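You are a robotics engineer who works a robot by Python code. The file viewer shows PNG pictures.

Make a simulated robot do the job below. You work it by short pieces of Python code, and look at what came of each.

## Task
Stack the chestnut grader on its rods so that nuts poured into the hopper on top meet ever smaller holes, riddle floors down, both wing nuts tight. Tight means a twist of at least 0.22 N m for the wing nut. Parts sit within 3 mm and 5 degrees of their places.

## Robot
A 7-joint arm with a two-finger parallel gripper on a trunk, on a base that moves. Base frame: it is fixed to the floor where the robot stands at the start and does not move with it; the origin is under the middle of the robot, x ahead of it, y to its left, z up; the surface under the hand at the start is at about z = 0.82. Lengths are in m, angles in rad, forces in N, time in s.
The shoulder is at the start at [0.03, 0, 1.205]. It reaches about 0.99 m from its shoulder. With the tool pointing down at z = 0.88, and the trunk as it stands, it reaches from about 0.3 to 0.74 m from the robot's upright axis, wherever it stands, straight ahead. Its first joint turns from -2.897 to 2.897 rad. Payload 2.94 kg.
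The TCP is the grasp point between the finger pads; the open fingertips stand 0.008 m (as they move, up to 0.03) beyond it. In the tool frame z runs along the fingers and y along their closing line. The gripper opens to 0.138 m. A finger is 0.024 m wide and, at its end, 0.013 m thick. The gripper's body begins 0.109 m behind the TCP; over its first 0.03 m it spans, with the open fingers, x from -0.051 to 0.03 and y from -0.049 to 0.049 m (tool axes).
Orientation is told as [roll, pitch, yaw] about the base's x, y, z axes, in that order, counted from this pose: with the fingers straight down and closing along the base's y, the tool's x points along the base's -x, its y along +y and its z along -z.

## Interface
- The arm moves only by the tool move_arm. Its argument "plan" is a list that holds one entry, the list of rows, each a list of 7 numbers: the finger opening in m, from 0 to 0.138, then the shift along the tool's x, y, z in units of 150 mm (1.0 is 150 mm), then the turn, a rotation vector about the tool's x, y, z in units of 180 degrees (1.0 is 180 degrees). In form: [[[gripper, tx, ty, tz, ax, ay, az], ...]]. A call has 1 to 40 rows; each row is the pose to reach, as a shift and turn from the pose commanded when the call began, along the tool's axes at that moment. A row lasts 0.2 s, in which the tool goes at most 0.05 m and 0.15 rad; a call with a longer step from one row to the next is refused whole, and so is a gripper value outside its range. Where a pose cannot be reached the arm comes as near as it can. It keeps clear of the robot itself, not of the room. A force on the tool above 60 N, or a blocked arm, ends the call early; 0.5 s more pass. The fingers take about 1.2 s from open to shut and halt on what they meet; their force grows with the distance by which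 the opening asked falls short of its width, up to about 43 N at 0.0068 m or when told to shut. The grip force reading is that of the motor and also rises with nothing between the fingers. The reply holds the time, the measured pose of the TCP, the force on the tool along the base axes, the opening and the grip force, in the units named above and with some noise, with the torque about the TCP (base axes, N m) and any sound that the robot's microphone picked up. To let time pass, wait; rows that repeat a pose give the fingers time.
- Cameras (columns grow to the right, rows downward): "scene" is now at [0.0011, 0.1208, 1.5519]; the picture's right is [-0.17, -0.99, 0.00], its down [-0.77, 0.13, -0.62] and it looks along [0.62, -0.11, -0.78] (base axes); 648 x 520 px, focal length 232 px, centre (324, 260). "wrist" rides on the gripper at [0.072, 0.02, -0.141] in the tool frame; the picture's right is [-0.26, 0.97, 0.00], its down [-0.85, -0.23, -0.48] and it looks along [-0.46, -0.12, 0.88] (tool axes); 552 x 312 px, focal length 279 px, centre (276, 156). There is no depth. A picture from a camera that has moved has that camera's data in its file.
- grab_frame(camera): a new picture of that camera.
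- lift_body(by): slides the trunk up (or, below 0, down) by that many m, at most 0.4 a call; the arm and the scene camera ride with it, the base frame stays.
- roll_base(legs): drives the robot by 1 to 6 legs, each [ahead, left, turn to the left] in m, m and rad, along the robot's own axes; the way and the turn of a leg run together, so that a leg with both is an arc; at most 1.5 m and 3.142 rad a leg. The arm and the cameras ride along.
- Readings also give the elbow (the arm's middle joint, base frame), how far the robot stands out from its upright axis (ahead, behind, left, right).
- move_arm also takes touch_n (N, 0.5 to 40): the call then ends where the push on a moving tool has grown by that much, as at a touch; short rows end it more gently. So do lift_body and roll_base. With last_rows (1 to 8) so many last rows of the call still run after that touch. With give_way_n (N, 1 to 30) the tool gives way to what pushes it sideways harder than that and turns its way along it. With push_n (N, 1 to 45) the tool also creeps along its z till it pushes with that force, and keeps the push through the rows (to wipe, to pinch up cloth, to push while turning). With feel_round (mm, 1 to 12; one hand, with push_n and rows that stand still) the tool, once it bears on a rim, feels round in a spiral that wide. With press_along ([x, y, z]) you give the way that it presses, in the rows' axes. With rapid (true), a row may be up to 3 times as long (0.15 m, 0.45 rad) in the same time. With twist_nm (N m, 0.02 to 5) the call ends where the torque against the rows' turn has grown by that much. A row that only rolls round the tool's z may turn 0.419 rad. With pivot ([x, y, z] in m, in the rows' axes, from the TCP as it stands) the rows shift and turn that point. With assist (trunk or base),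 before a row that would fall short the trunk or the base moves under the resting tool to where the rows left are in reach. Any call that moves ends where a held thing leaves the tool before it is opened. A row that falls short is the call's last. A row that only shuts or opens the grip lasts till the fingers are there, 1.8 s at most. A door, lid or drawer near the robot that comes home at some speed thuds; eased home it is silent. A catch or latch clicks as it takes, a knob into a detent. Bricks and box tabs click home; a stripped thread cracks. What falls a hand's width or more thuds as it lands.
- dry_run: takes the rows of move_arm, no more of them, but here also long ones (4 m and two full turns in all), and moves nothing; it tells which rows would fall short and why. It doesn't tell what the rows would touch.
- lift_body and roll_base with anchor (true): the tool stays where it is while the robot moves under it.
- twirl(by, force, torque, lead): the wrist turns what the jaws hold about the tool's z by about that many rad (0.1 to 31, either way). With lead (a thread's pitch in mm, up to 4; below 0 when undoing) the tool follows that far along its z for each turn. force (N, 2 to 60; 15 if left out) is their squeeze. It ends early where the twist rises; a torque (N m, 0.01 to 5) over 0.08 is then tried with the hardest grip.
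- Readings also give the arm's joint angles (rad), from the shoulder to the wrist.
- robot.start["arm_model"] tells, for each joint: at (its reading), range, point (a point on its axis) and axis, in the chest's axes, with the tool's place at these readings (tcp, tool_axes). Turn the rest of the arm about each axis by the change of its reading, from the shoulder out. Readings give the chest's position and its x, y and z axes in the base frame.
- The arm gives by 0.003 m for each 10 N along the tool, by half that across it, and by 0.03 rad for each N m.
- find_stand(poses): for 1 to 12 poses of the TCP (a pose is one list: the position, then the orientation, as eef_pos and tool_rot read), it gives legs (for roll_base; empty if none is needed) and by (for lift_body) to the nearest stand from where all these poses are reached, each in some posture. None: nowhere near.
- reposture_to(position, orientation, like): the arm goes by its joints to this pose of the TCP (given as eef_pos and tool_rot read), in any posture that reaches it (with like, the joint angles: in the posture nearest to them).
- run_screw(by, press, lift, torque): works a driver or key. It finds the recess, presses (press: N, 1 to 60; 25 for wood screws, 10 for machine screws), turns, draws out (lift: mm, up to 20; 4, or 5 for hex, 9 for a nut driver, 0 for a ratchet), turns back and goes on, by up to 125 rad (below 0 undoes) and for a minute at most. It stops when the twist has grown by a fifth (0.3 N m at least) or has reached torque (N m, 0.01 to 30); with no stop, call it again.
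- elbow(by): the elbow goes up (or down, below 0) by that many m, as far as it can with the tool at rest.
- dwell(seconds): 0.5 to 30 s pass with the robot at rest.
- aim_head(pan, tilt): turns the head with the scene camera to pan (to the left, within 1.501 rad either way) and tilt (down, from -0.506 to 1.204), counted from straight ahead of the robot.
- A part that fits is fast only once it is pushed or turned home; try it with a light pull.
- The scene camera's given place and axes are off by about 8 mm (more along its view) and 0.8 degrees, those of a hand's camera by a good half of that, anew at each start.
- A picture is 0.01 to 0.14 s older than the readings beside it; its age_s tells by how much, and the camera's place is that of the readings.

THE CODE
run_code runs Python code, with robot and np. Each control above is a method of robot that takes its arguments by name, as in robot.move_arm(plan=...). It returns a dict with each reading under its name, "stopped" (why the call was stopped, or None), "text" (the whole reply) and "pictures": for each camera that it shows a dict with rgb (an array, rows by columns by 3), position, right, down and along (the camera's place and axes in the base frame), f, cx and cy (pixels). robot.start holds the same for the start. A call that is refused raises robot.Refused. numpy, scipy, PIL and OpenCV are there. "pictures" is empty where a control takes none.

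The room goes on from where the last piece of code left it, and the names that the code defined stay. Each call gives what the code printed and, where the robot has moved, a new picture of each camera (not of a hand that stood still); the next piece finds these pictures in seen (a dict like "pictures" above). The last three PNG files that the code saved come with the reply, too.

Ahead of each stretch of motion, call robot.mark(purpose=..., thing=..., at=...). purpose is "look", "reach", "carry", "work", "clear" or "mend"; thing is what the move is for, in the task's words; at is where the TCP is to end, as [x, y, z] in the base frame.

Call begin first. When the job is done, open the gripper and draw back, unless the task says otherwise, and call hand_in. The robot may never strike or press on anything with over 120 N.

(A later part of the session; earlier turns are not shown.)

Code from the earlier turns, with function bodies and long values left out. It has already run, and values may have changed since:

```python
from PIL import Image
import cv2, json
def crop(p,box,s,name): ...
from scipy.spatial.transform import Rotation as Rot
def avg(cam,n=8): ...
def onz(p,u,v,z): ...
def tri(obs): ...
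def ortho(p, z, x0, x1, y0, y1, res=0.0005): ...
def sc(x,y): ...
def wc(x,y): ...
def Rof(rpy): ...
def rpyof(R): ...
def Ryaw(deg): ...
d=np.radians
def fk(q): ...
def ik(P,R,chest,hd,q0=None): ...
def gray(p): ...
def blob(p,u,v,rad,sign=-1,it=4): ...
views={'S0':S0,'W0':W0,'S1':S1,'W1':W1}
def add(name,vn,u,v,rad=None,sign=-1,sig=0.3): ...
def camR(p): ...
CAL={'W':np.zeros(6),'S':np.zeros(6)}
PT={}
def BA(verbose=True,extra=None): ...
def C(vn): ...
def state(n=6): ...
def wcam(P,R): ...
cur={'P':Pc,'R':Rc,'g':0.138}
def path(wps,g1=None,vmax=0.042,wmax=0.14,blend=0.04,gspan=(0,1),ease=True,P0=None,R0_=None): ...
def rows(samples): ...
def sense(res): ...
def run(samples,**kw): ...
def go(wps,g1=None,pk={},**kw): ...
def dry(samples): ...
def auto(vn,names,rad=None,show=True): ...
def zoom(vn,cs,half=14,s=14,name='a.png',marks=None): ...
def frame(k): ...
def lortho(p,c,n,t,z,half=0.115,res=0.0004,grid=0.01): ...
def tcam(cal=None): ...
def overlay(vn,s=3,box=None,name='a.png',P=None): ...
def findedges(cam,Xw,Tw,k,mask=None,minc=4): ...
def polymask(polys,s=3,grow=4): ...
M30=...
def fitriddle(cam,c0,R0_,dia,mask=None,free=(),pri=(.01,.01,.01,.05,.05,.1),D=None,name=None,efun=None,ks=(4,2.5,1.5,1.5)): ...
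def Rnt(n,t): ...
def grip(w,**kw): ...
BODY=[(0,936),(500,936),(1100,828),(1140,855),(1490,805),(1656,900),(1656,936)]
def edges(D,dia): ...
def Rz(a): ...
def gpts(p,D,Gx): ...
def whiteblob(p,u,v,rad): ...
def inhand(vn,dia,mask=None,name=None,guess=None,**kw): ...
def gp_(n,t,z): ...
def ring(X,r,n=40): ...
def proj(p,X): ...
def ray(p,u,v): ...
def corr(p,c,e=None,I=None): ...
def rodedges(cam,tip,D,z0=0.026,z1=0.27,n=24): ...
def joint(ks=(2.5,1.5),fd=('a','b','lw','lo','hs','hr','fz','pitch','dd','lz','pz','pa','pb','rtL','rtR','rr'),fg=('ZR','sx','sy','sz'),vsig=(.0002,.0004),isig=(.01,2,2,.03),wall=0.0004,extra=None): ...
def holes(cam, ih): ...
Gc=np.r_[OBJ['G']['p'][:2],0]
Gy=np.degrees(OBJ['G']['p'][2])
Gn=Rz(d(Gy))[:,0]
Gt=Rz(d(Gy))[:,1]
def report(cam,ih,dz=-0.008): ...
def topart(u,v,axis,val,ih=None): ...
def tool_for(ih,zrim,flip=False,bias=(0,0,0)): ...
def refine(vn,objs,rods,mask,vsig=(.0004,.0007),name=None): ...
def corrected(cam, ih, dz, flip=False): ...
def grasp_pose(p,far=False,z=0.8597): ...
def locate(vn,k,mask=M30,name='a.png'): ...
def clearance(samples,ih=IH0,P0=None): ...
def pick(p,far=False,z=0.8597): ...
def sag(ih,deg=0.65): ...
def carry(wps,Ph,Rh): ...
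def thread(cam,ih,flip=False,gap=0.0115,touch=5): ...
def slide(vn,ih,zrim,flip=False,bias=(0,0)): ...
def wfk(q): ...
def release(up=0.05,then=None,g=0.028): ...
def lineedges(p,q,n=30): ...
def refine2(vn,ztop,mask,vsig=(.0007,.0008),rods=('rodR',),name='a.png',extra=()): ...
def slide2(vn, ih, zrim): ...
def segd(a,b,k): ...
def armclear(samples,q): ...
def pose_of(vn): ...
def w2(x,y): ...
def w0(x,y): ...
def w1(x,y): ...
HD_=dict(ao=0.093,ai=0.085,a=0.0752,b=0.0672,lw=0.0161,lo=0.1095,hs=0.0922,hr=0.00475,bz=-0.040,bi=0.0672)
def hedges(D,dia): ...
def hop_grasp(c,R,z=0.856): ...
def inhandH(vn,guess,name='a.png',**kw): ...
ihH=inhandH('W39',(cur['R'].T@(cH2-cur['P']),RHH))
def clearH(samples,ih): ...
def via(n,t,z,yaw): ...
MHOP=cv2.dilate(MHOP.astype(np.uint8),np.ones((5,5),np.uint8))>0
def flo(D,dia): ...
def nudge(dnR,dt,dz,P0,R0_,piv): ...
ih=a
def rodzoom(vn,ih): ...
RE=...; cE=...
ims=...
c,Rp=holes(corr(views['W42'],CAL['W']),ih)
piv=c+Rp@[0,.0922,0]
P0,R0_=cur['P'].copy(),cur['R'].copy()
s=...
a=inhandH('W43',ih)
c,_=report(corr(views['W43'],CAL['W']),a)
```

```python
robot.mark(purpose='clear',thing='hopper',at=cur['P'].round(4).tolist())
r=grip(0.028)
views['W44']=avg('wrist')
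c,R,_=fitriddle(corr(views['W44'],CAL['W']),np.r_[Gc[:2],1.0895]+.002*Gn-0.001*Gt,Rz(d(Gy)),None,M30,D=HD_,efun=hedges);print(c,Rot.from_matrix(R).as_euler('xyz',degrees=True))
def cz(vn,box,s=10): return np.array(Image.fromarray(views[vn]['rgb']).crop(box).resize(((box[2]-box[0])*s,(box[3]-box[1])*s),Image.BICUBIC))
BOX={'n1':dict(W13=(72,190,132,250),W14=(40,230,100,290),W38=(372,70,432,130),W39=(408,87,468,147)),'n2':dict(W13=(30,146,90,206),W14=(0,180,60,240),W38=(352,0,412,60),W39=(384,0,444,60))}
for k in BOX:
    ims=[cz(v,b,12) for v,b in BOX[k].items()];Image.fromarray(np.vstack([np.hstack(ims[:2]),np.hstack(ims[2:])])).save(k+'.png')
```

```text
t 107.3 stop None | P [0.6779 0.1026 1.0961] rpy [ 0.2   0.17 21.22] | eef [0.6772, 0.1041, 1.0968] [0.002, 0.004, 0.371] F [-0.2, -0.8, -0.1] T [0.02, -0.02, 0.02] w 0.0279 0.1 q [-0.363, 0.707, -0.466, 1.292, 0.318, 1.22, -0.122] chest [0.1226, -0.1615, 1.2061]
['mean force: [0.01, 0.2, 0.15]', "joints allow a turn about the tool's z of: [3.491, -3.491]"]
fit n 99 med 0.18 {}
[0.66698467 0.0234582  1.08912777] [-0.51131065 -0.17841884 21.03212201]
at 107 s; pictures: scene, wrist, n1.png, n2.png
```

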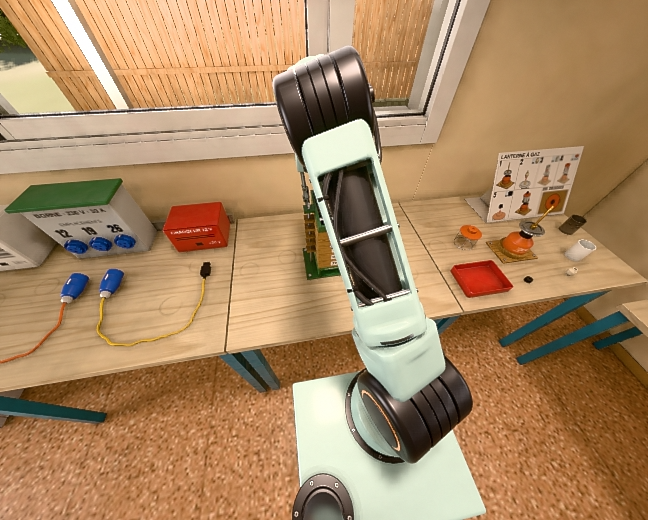

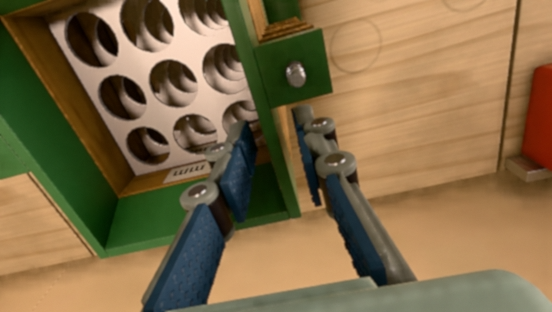

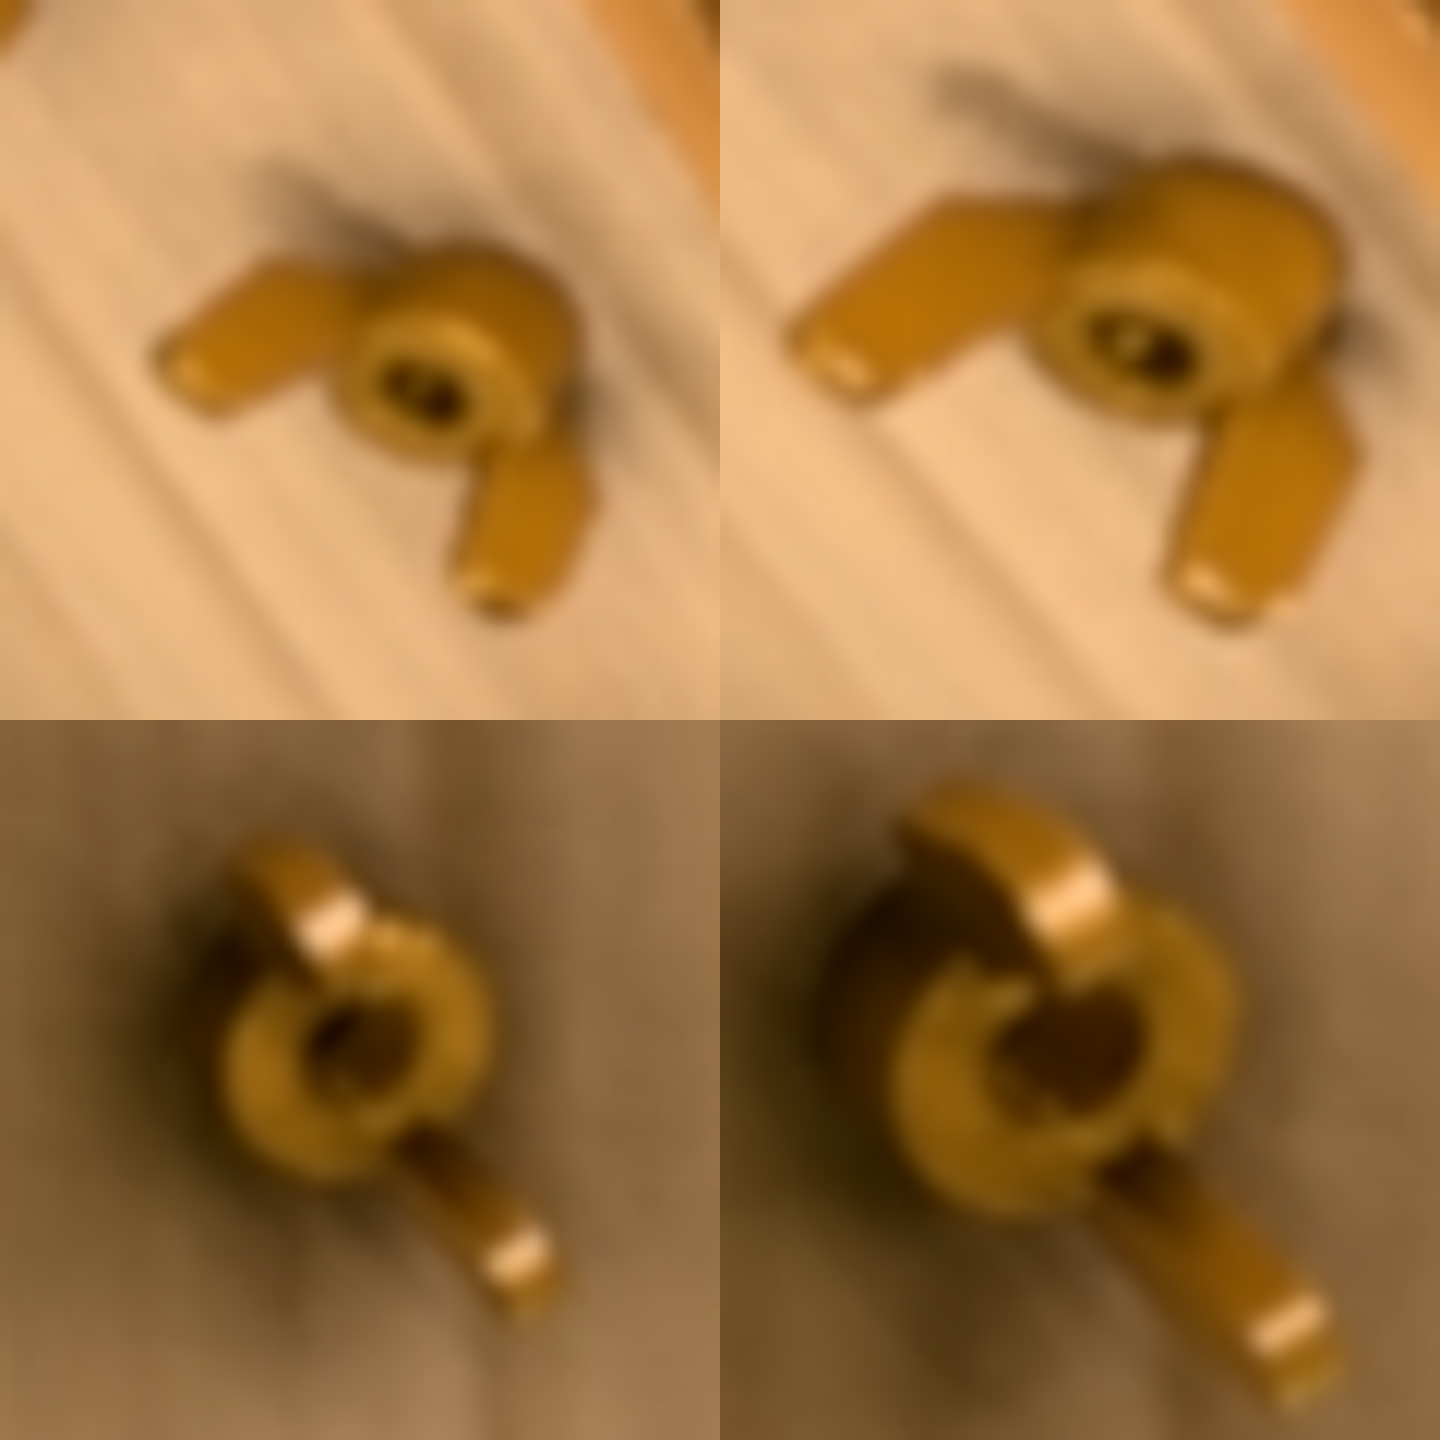

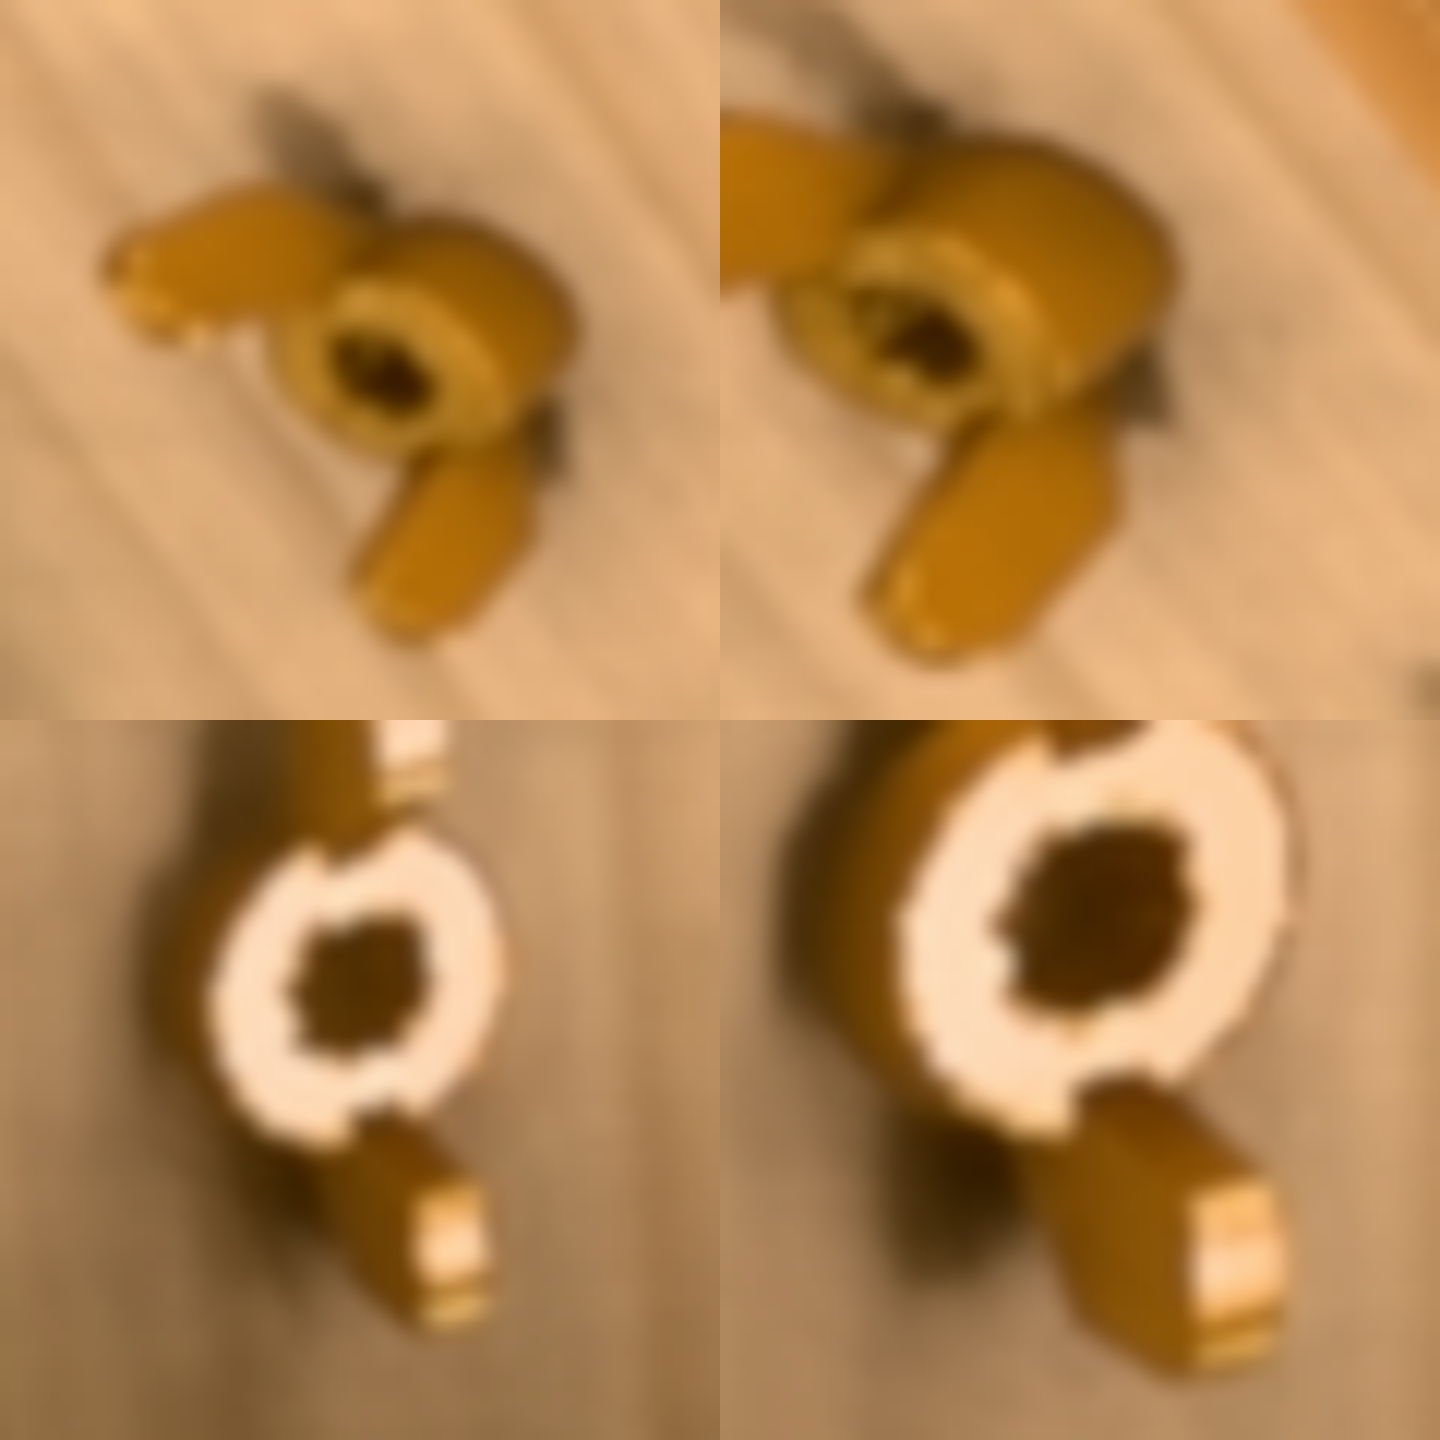

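```python
def ob(k,vn,x,y):
    i=list(BOX[k]).index(vn);b=BOX[k][vn];return (corr(views[vn],CAL['W']),b[0]+(x-720*(i%2))/12,b[1]+(y-720*(i//2))/12)
F={'n1':{'hub':dict(W13=(425,392),W14=(1148,348),W38=(360,1052),W39=(1064,1060)),
 'wa':dict(W13=(192,380),W14=(838,365),W38=(330,925),W39=(1068,908)),'wb':dict(W13=(490,592),W14=(1208,588),W38=(518,1258),W39=(1288,1326))},
 'n2':{'hub':dict(W13=(384,374),W14=(918,335),W38=(358,988),W39=(1098,918)),
 'wa':dict(W13=(135,295),W38=(412,735)),'wb':dict(W13=(380,612),W14=(897,618),W38=(452,1245),W39=(1238,1262))}}
NUT={}
for k in F:
    o={}
    for f_,l in F[k].items():
        X,e=tri([ob(k,v,*xy) for v,xy in l.items()]);o[f_]=X;print(k,f_,X.round(4),e)
    w=o['wb']-o['wa'];o['yaw']=np.degrees(np.arctan2(w[1],w[0]));print('span',np.linalg.norm(w),'dir',o['yaw'],'mid',(o['wa']+o['wb'])/2,'n,t',(o['hub']-Gc)@Gn,(o['hub']-Gc)@Gt);NUT[k]=o
# side views rectified into the wing plane
ims=[]
for k,vn in(('n1','W13'),('n1','W14'),('n2','W13')):
    o=NUT[k];w=Rz(d(o['yaw']))[:,0];a_=np.arange(-0.025,0.025,0.0001);zz=np.arange(0.845,0.805,-0.0001);Zg,Ag=np.meshgrid(zz,a_,indexing='ij')
    X=np.r_[o['hub'][:2],0]+Ag[...,None]*w+Zg[...,None]*np.array([0,0,1.]);cm=corr(views[vn],CAL['W']);uv=proj(cm,X).astype(np.float32)
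    im=cv2.remap(cm['rgb'],uv[...,0]-.5,uv[...,1]-.5,cv2.INTER_CUBIC)
    for i in range(0,400,50):
        for j in range(0,500,50): cv2.circle(im,(j,i),2,(0,0,255),-1)
    ims.append(im)
ims2=[lortho(corr(views[vn],CAL['W']),NUT[k]['hub'],Rz(d(NUT[k]['yaw']))[:,0],Rz(d(NUT[k]['yaw']))[:,1],NUT[k]['hub'][2],half=.025,res=.0001,grid=.005)[:500,:500] for k,vn in(('n1','W38'),('n1','W39'),('n2','W38'))]
Image.fromarray(np.vstack([np.hstack([i[:400,:500] for i in ims]),np.hstack(ims2)])).save('a.png')
```

```text
n1 hub [ 0.7102 -0.152   0.8242] [array([-0.1, -1.8]), array([-0.5,  0.5]), array([0.5, 0.7]), array([0.1, 1.4])]
n1 wa [ 0.7208 -0.1631  0.8365] [array([-0.2, -1.9]), array([-0.5,  0.6]), array([0.6, 0.7]), array([-0.1,  1.5])]
n1 wb [ 0.7005 -0.1422  0.8362] [array([-0.4, -2.5]), array([-0.2,  0.5]), array([0.8, 0.8]), array([0.2, 2.3])]
span 0.029178101383180933 dir 134.1840001327146 mid [ 0.71066379 -0.15261656  0.83632621] n,t -0.022055267848564254 -0.18060317940906312
n2 hub [ 0.7435 -0.2057  0.8245] [array([-0.5, -2.1]), array([-0.7,  0.8]), array([0.6, 0.9]), array([-0.1,  1.8])]
n2 wa [ 0.7492 -0.2189  0.8379] [array([-0.3, -0.4]), array([0.2, 0.7])]
n2 wb [ 0.7384 -0.193   0.8374] [array([-0.4, -2.6]), array([-0.5,  1.5]), array([0.5, 0.8]), array([-0.1,  1.7])]
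span 0.02806008891566059 dir 112.53377421670669 mid [ 0.74378234 -0.205943    0.83765035] n,t -0.01042012736198079 -0.24273782403851832
at 107 s; pictures: a.png
```

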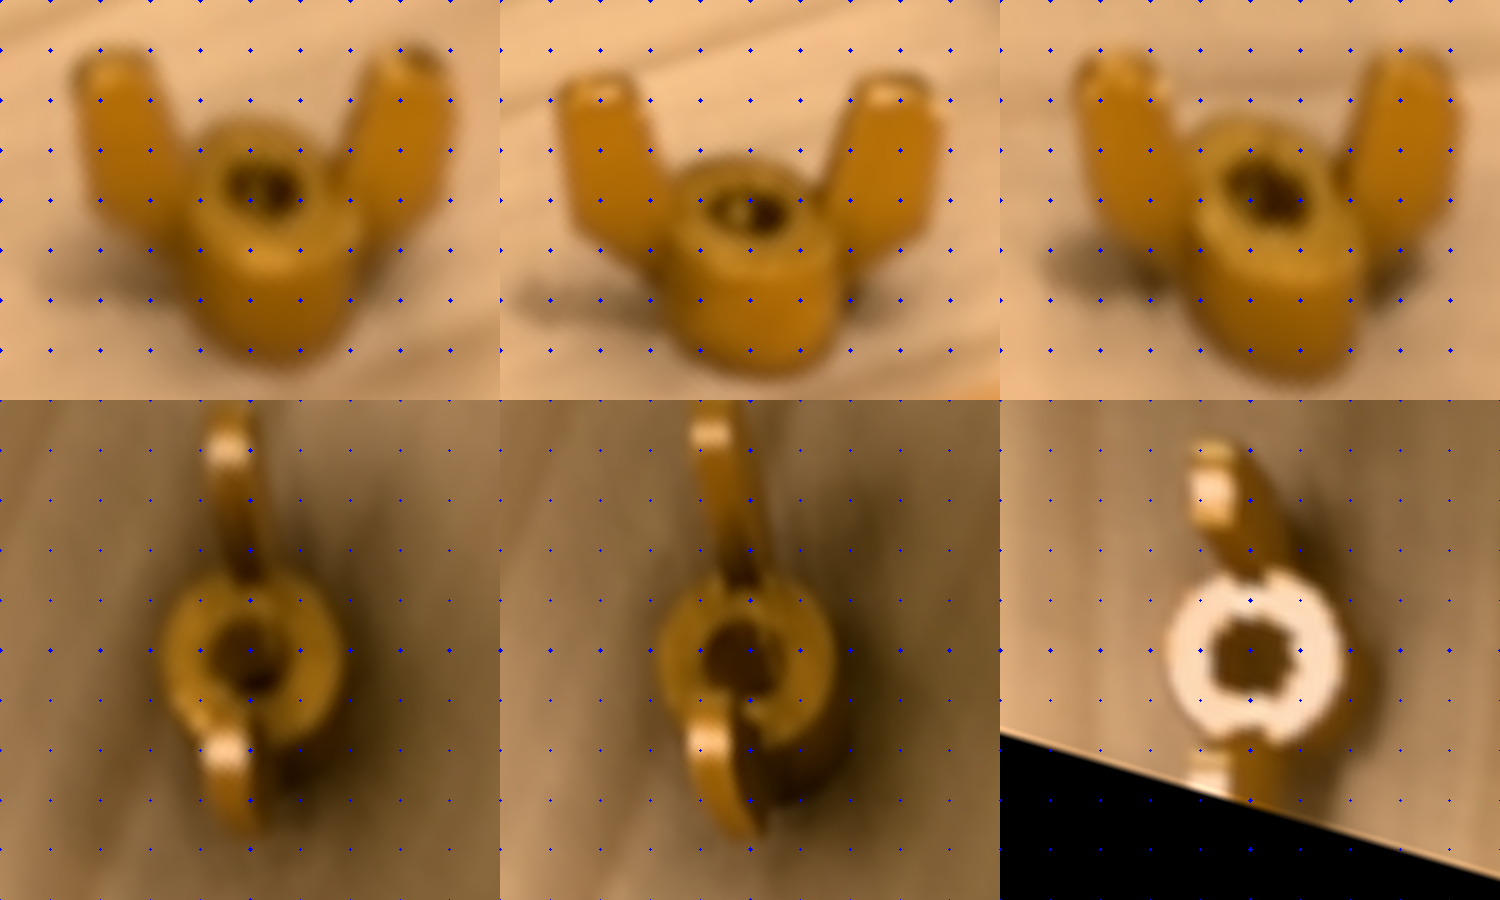

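```python
def showarm(vn,P,R,box,name):
    cs=corr(views[vn],CAL['S']);s_=7;im=np.array(Image.fromarray(cs['rgb']).crop(box).resize(((box[2]-box[0])*s_,(box[3]-box[1])*s_),Image.BICUBIC))
    for z in np.arange(-0.32,0.04,0.02):
        for t_ in np.arange(-0.1,0.101,0.02):
            u,v=(proj(cs,P+R@[0,0,z]+t_*Gt)-box[:2])*s_;cv2.circle(im,(int(u),int(v)),3 if abs(t_)<1e-6 else 2,(255,0,255) if abs(z+0.2)>1e-6 else (0,0,255),-1)
    return im
P7,R7=pose_of('W7');P4,R4=pose_of('W4')
Image.fromarray(showarm('S7',P7,R7,(300,30,450,230),'')).save('a.png')
P1,R1_=pose_of('W1');Image.fromarray(showarm('S1',P1,R1_,(270,0,420,200),'')).save('b.png')
```

```text
at 107 s; pictures: a.png, b.png
```

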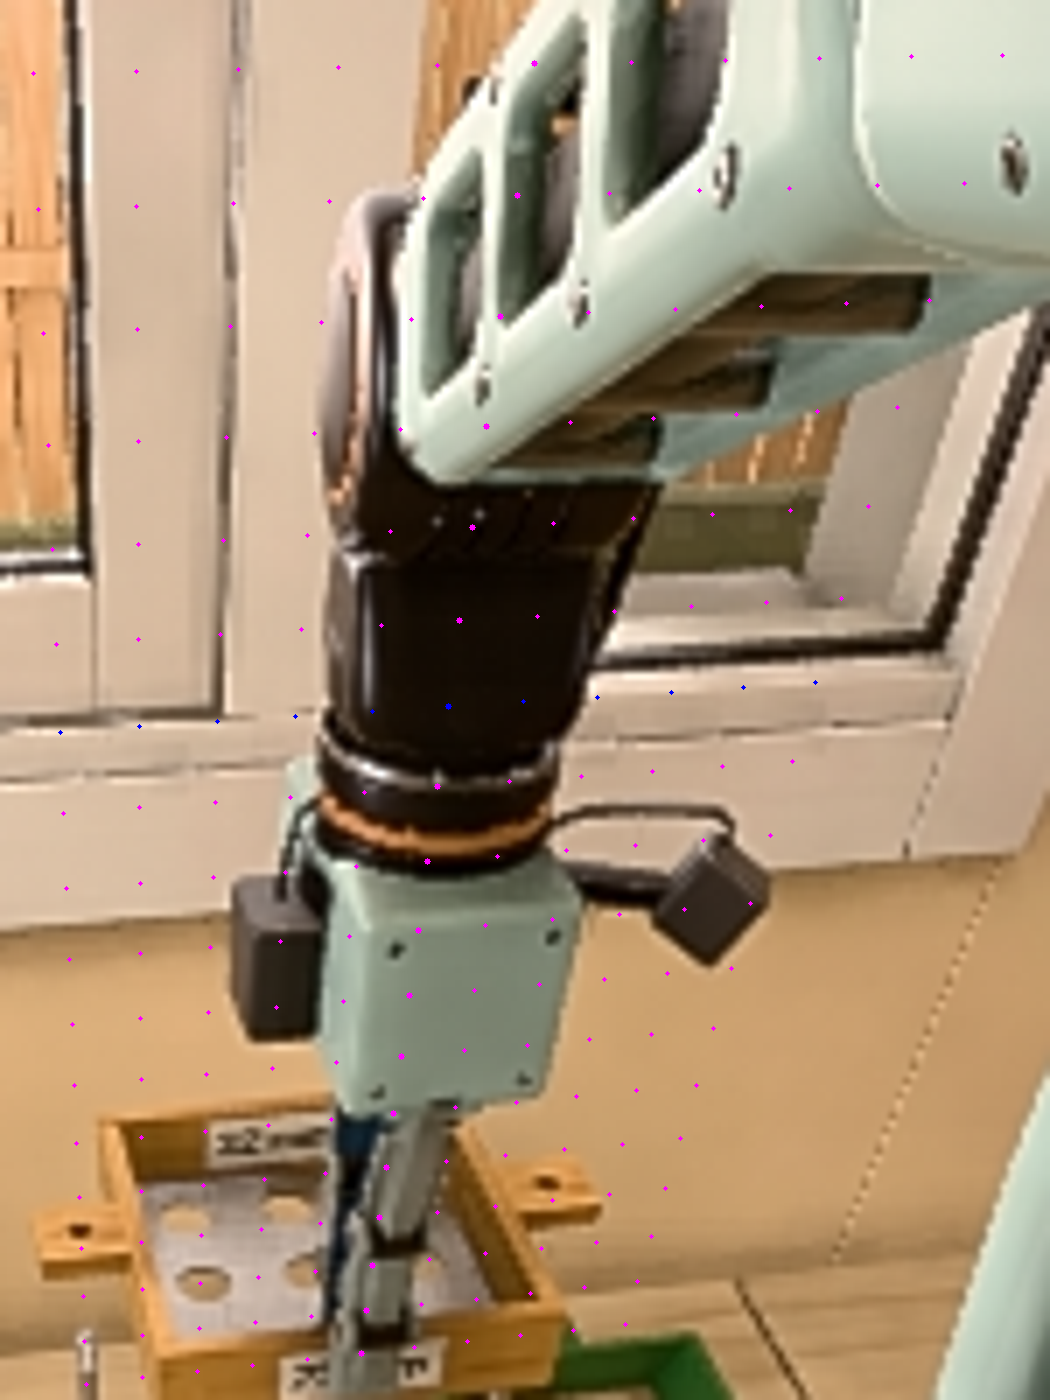

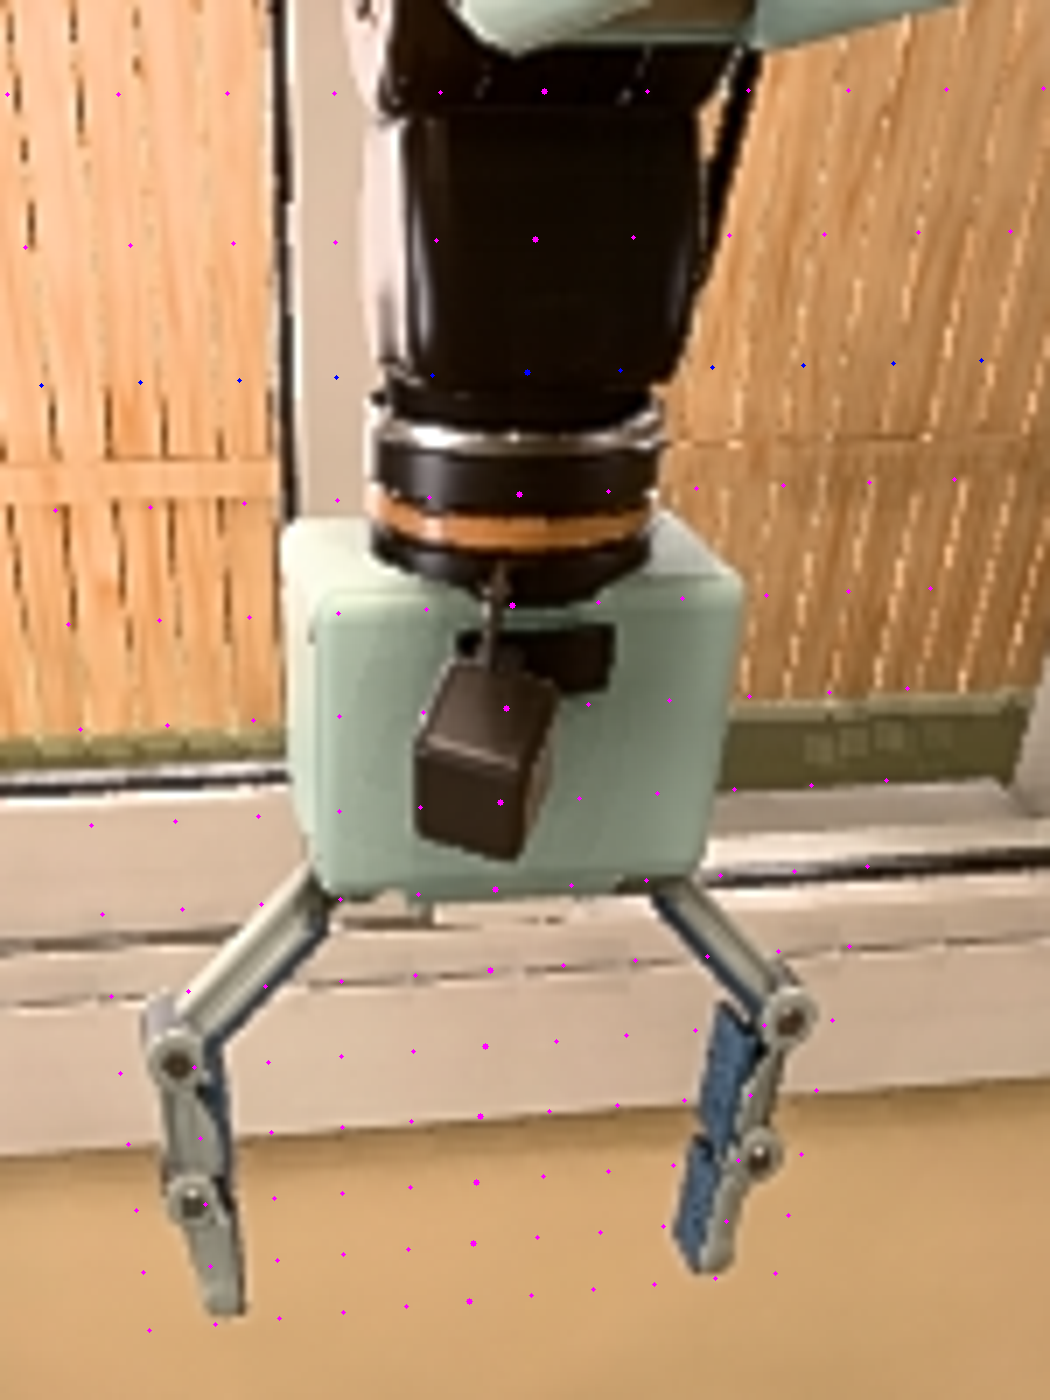

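```python
o=NUT['n1'];Rn=Ryaw(o['yaw']);Pn=np.r_[o['hub'][:2],0.8445]
robot.mark(purpose='reach',thing='wing nut',at=Pn.round(4).tolist())
s=path([(np.r_[cur['P'][:2],1.175],Ryaw(30)),(gp_(-0.02,-0.215,1.175),Ryaw(120)),(gp_(-0.026,-0.205,1.04),Rn),(Pn+[0,0,0.10]-0.008*Gt,Rn),(Pn+[0,0,0.04],Rn)],0.034,blend=0.025)
print(len(s),[(round((P-Gc)@Gt,3),round(P[2],3)) for g_,P,R in s]);armclear(s+[(0,Pn,Rn)],r['joint angles']);dry(s)
```

```text
21 [(np.float64(0.069), np.float64(1.119)), (np.float64(0.068), np.float64(1.16)), (np.float64(0.048), np.float64(1.175)), (np.float64(0.023), np.float64(1.175)), (np.float64(-0.002), np.float64(1.175)), (np.float64(-0.027), np.float64(1.175)), (np.float64(-0.052), np.float64(1.175)), (np.float64(-0.076), np.float64(1.175)), (np.float64(-0.101), np.float64(1.175)), (np.float64(-0.126), np.float64(1.175)), (np.float64(-0.151), np.float64(1.175)), (np.float64(-0.176), np.float64(1.175)), (np.float64(-0.201), np.float64(1.175)), (np.float64(-0.213), np.float64(1.149)), (np.float64(-0.21), np.float64(1.108)), (np.float64(-0.207), np.float64(1.067)), (np.float64(-0.202), np.float64(1.026)), (np.float64(-0.196), np.float64(0.985)), (np.float64(-0.189), np.float64(0.944)), (np.float64(-0.183), np.float64(0.903)), (np.float64(-0.181), np.float64(0.885))]
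min dist forearm,hand,fingers,camera [0.092 0.091 0.04  0.127] ik err 0.0 q2 0.55 0.99 q7 -2.46 -0.15
every row is in reach
at 107 s; pictures: scene, wrist
```

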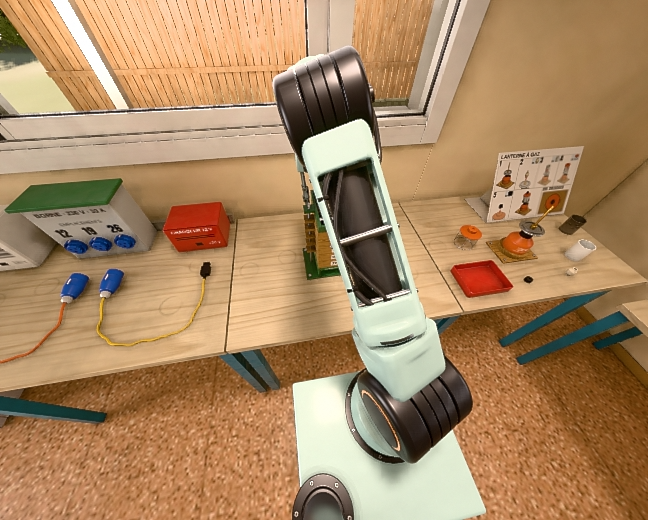

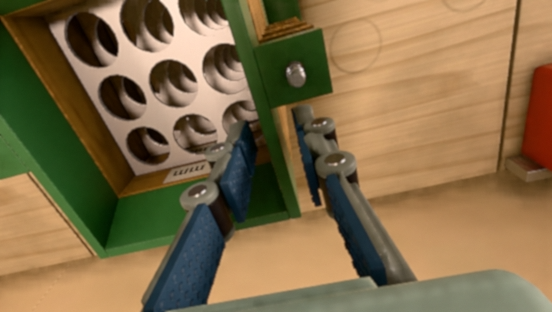

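```python
r=run(s)
views['W45']=avg('wrist');cam=corr(views['W45'],CAL['W'])
def nutmodel(hub,yaw):
    w=Rz(d(yaw))[:,0];L=[ring(hub,.009),ring(hub,.004,20),ring(hub-[0,0,.011],.009)]
    for sg in(1,-1):
        pl=np.array([(.008,0),(.0105,.0125),(.0145,.0142),(.019,.0115),(.0175,-.001),(.009,-.008)])
        for i in range(len(pl)-1):
            for a_ in np.linspace(0,1,6): q=pl[i]+a_*(pl[i+1]-pl[i]);L.append([hub+sg*q[0]*w+[0,0,q[1]]])
    return np.vstack(L)
def nutshow(cam,hub,yaw,name='a.png',half=40,s_=12,more=None):
    u,v=proj(cam,hub);u0,v0=int(u)-half,int(v)-half
    im=np.array(Image.fromarray(cam['rgb']).crop((u0,v0,u0+2*half,v0+2*half)).resize((2*half*s_,2*half*s_),Image.BICUBIC));im=np.clip((im/255.)**0.75*255,0,255).astype(np.uint8)
    for a_,b_ in (proj(cam,nutmodel(hub,yaw))-[u0,v0])*s_: cv2.circle(im,(int(a_),int(b_)),2,(0,255,255),-1)
    if more is not None:
        for a_,b_ in (proj(cam,more)-[u0,v0])*s_: cv2.circle(im,(int(a_),int(b_)),2,(255,0,255),-1)
    Image.fromarray(im).save(name);print('origin',u0,v0,'scale',s_)
nutshow(cam,o['hub'],o['yaw'])
```

```text
t 112.1 stop None | P [ 0.7094 -0.1502  0.883 ] rpy [-1.0000e-02 -1.8000e-01  1.3445e+02] | eef [0.7117, -0.1493, 0.8829] [-0.001, -0.002, 2.344] F [-0.7, -0.8, -0.1] T [0.03, 0.01, 0.03] w 0.0341 0.0 q [0.298, 0.916, -0.098, 1.522, 0.124, 0.712, -2.431] chest [0.1224, -0.1615, 1.2067]
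["joints allow a turn about the tool's z of: [6.109, -1.222]"]
origin 233 73 scale 12
at 112 s; pictures: scene, wrist, a.png
```

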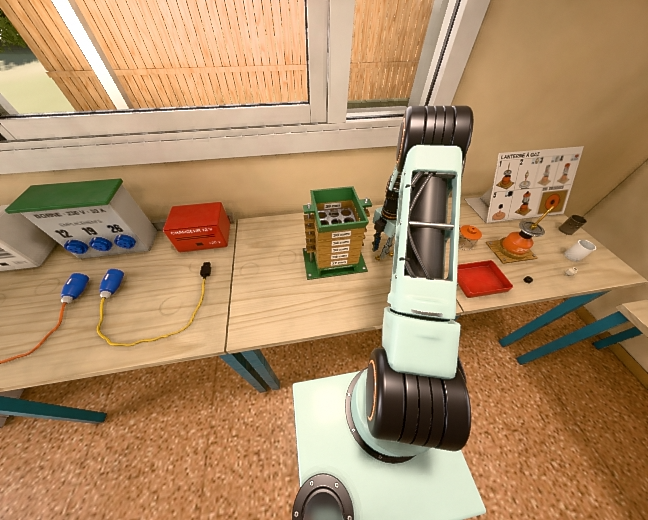

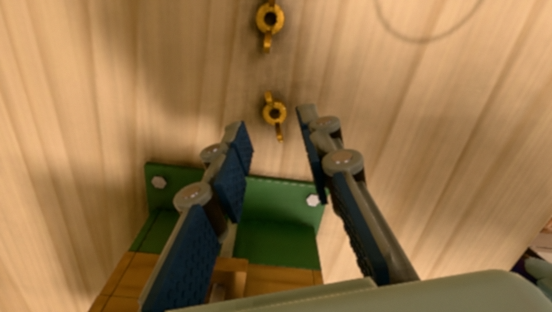

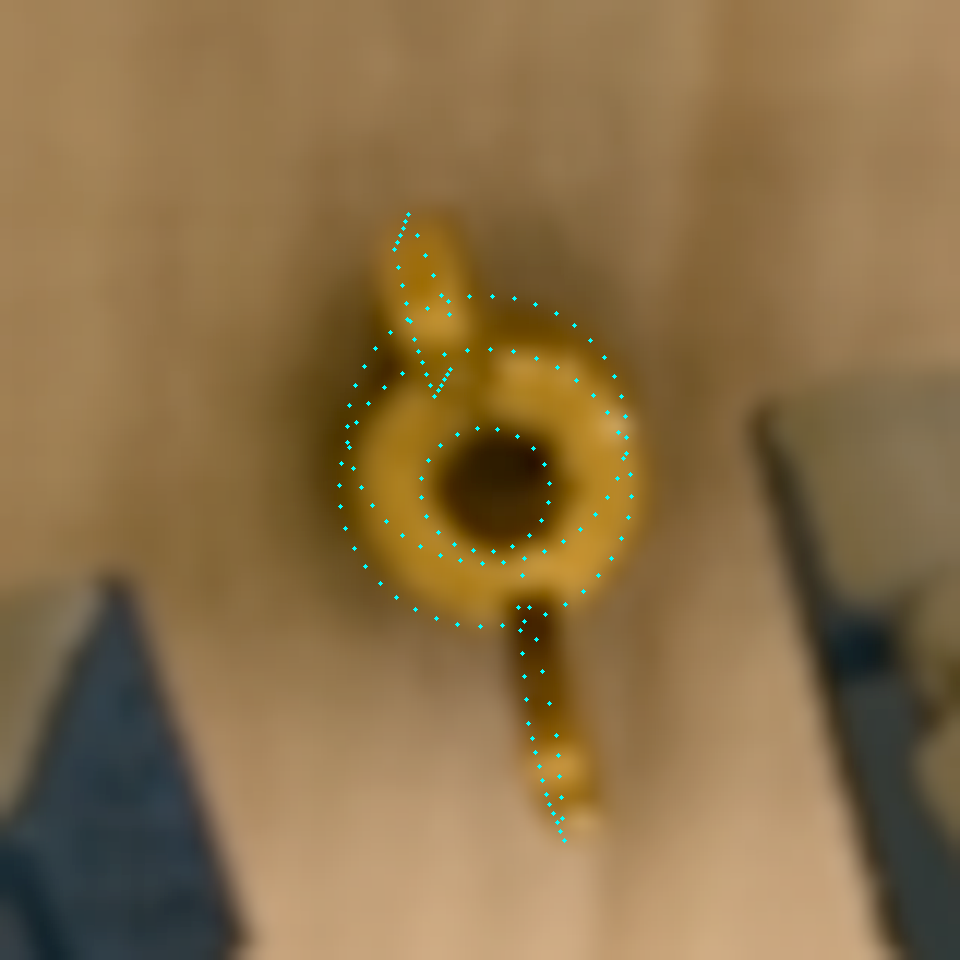

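```python
hub=onz(cam,274.9,113.25,0.8243);print(hub,hub-o['hub'])
Pn=np.r_[hub[:2],0.8448]
s=path([(Pn+[0,0,0.022],Rn),(Pn,Rn)],0.03,vmax=0.018,blend=0.008)
r=run(s+[(0.0,Pn,Rn)])
views['W46']=avg('wrist');cam=corr(views['W46'],CAL['W']);nutshow(cam,hub,o['yaw'],half=50,s_=10)
```

```text
[ 0.70956307 -0.15300346  0.8243    ] [-0.00067281 -0.0010072   0.00011679]
t 114.4 stop None | P [ 0.7113 -0.1525  0.848 ] rpy [-4.0000e-02  1.0000e-01  1.3393e+02] | eef [0.7112, -0.1525, 0.8495] [0.001, 0.001, 2.335] F [0.6, 0.5, 6.4] T [0.03, 0.0, -0.01] w 0.018 42.6 q [0.307, 0.988, -0.091, 1.496, 0.12, 0.661, -2.423] chest [0.1218, -0.1601, 1.2055]
["joints allow a turn about the tool's z of: [6.109, -1.222]"]
origin 225 86 scale 10
at 114 s; pictures: scene, wrist, a.png
```

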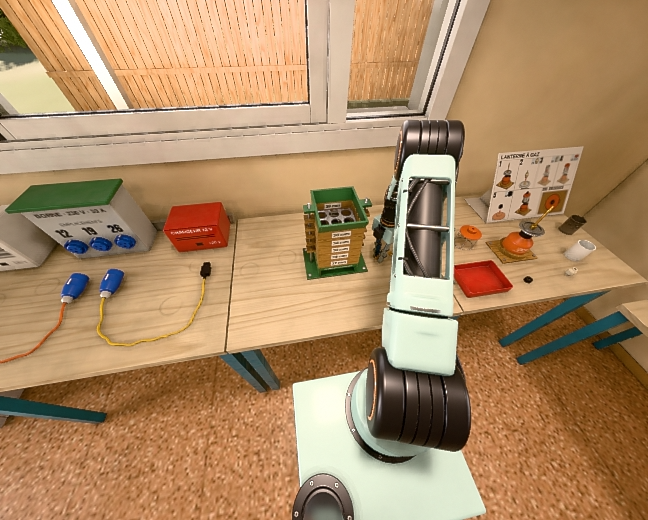

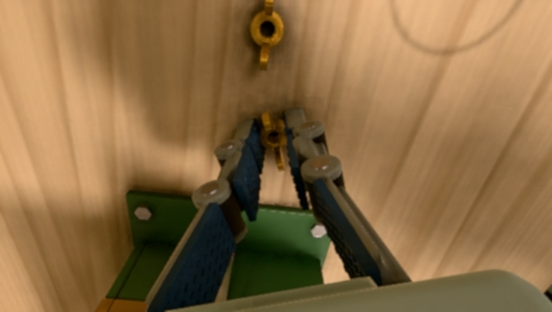

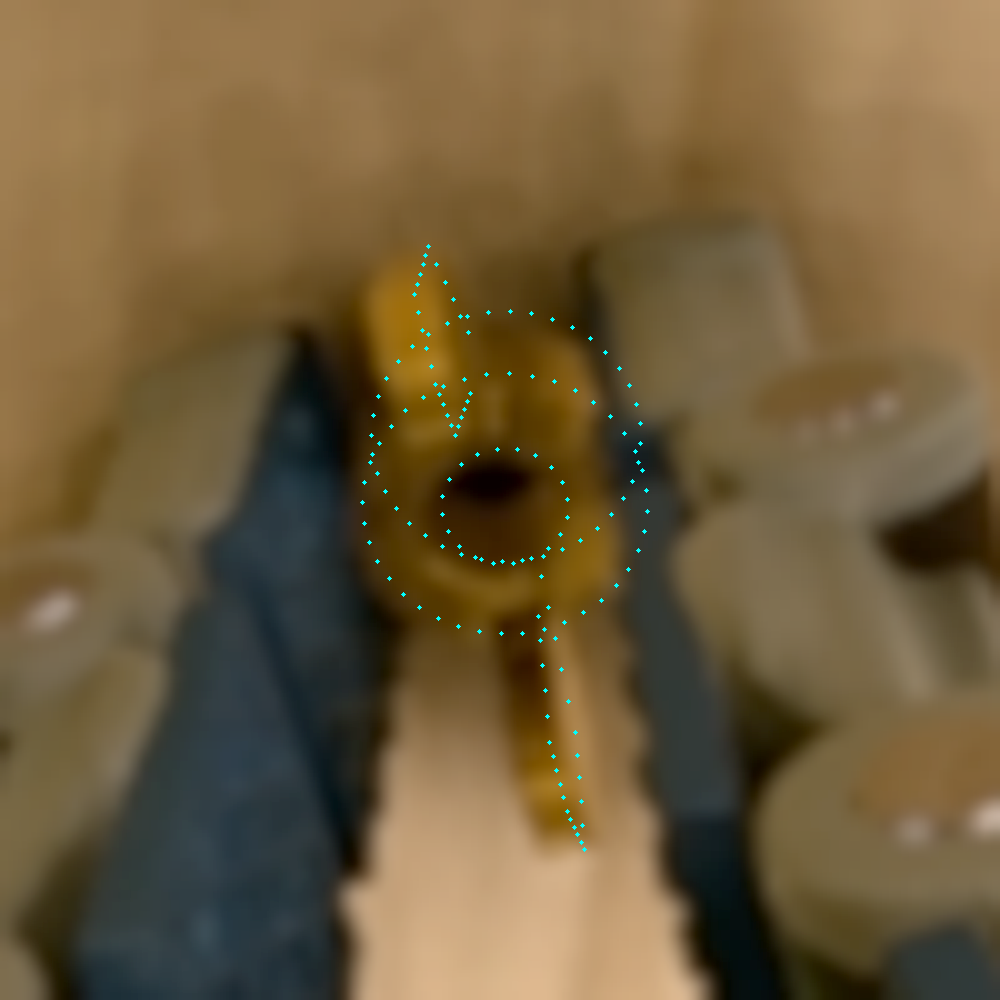

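```python
tcm=tcam();print('cam in tool',tcm['position'])
dd=ray(tcm,283.5,111);print('tip corner',tcm['position']+dd*(0.012-tcm['position'][0])/dd[0])
dd=ray(tcm,225+29.8,86+33);print('tip corner',tcm['position']+dd*(0.012-tcm['position'][0])/dd[0])
def intool(u,v,z): dd=ray(tcm,u,v);return tcm['position']+dd*(z-tcm['position'][2])/dd[2]
nh=intool(273.7,136.6,0.0237);print('hub top in tool',nh)
RL=Ryaw(178);PL=np.r_[PT['rodL'][:2],1.149]-RL@[nh[0],nh[1],0]
robot.mark(purpose='carry',thing='wing nut',at=np.r_[PT['rodL'][:2],1.14].round(4).tolist())
s=path([(cur['P']+[0,0,0.04]-0.003*Gt,cur['R']),(gp_(-0.026,-0.205,1.04),cur['R']),(gp_(-0.02,-0.19,1.185),cur['R']),(PL+[0,0,0.035]-0.03*Gt,RL),(PL+[0,0,0.015],RL)],0.0,blend=0.025)+[(0.0,PL+[0,0,0.005],RL),(0.0,PL,RL)]
print(len(s),[(round((P-Gc)@Gt,3),round(P[2],3)) for g_,P,R in s]);armclear(s,r['joint angles']);dry(s)
```

```text
cam in tool [ 0.06899858  0.02140983 -0.13692882]
tip corner [0.012      0.01028902 0.03042366]
tip corner [ 0.012      -0.00852501  0.02927197]
hub top in tool [-0.00048795  0.00052897  0.0237    ]
18 [(np.float64(-0.183), np.float64(0.871)), (np.float64(-0.188), np.float64(0.912)), (np.float64(-0.193), np.float64(0.952)), (np.float64(-0.199), np.float64(0.993)), (np.float64(-0.203), np.float64(1.034)), (np.float64(-0.201), np.float64(1.075)), (np.float64(-0.197), np.float64(1.116)), (np.float64(-0.193), np.float64(1.157)), (np.float64(-0.168), np.float64(1.185)), (np.float64(-0.127), np.float64(1.185)), (np.float64(-0.086), np.float64(1.185)), (np.float64(-0.045), np.float64(1.184)), (np.float64(-0.004), np.float64(1.184)), (np.float64(0.037), np.float64(1.184)), (np.float64(0.077), np.float64(1.174)), (np.float64(0.092), np.float64(1.164)), (np.float64(0.092), np.float64(1.154)), (np.float64(0.092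), np.float64(1.149))]
min dist forearm,hand,fingers,camera [0.1   0.093 0.012 0.129] ik err 0.0 q2 0.46 0.94 q7 -2.61 -2.41
every row is in reach
at 114 s; pictures: scene, wrist
```

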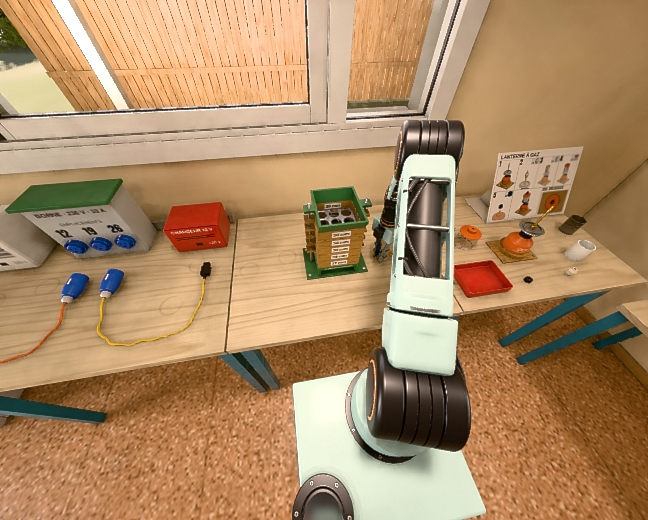

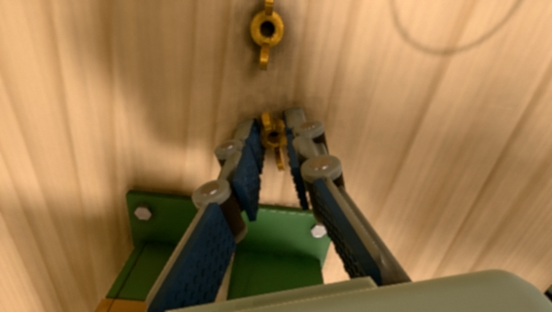

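```python
RL=Ryaw(186);PL=np.r_[PT['rodL'][:2],1.151]-RL@[nh[0],nh[1],0]
s=path([(cur['P']+[0,0,0.04]-0.003*Gt,cur['R']),(gp_(-0.026,-0.205,1.04),cur['R']),(gp_(-0.02,-0.19,1.185),cur['R']),(PL+[0,0,0.033]-0.03*Gt,RL),(PL+[0,0,0.015],RL)],0.0,blend=0.025)+[(0.0,PL+[0,0,0.005],RL),(0.0,PL,RL)]
r=run(s)
views['W47']=avg('wrist');cam=corr(views['W47'],CAL['W'])
M18=polymask([[(435,936),(440,895),(590,625),(575,575),(610,540),(660,520),(668,490),(642,450),(700,418),(712,368),(770,350),(790,330),(860,322),(912,322),(925,362),(975,372),(985,460),(1030,490),(1040,570),(1240,850),(1050,840),(940,660),(905,630),(850,520),(800,520),(770,660),(740,710),(700,740),(630,900)],BODY])
cHp,RHp,_=fitriddle(cam,np.r_[Gc[:2],1.0895],Rz(d(Gy)),None,M18,D=HD_,efun=hedges,name='b.png',pri=(.003,.003,.003,.01,.01,.01));print((cHp-Gc)@Gn,(cHp-Gc)@Gt,cHp[2],Rot.from_matrix(RHp).as_euler('xyz',degrees=True))
hL=cHp+RHp@[0,.0922,0]
nutshow(cam,cur['P']+cur['R']@nh,186,half=50,s_=10,more=np.vstack([ring(hL,.00475),ring(np.r_[hL[:2],hL[2]+.018],.004)]))
```

```text
t 118.7 stop None | P [0.6335 0.1108 1.1493] rpy [-3.0000e-01 -1.5000e-01 -1.7396e+02] | eef [0.6338, 0.1101, 1.1491] [-0.006, -0.004, -3.038] F [0.4, -0.6, -0.9] T [-0.03, 0.03, -0.01] w 0.018 42.7 q [-0.035, 0.515, 0.138, 1.389, -0.065, 1.243, -2.705] chest [0.1232, -0.1612, 1.2059]
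["joints allow a turn about the tool's z of: [6.283, -0.349]"]
fit n 75 med 0.16 {}
8.197315686207694e-05 -0.0009866138106331443 1.0903916689722366 [-0.07685693 -0.51800811 21.33238638]
origin 223 86 scale 10
at 119 s; pictures: scene, wrist, b.png, a.png
```

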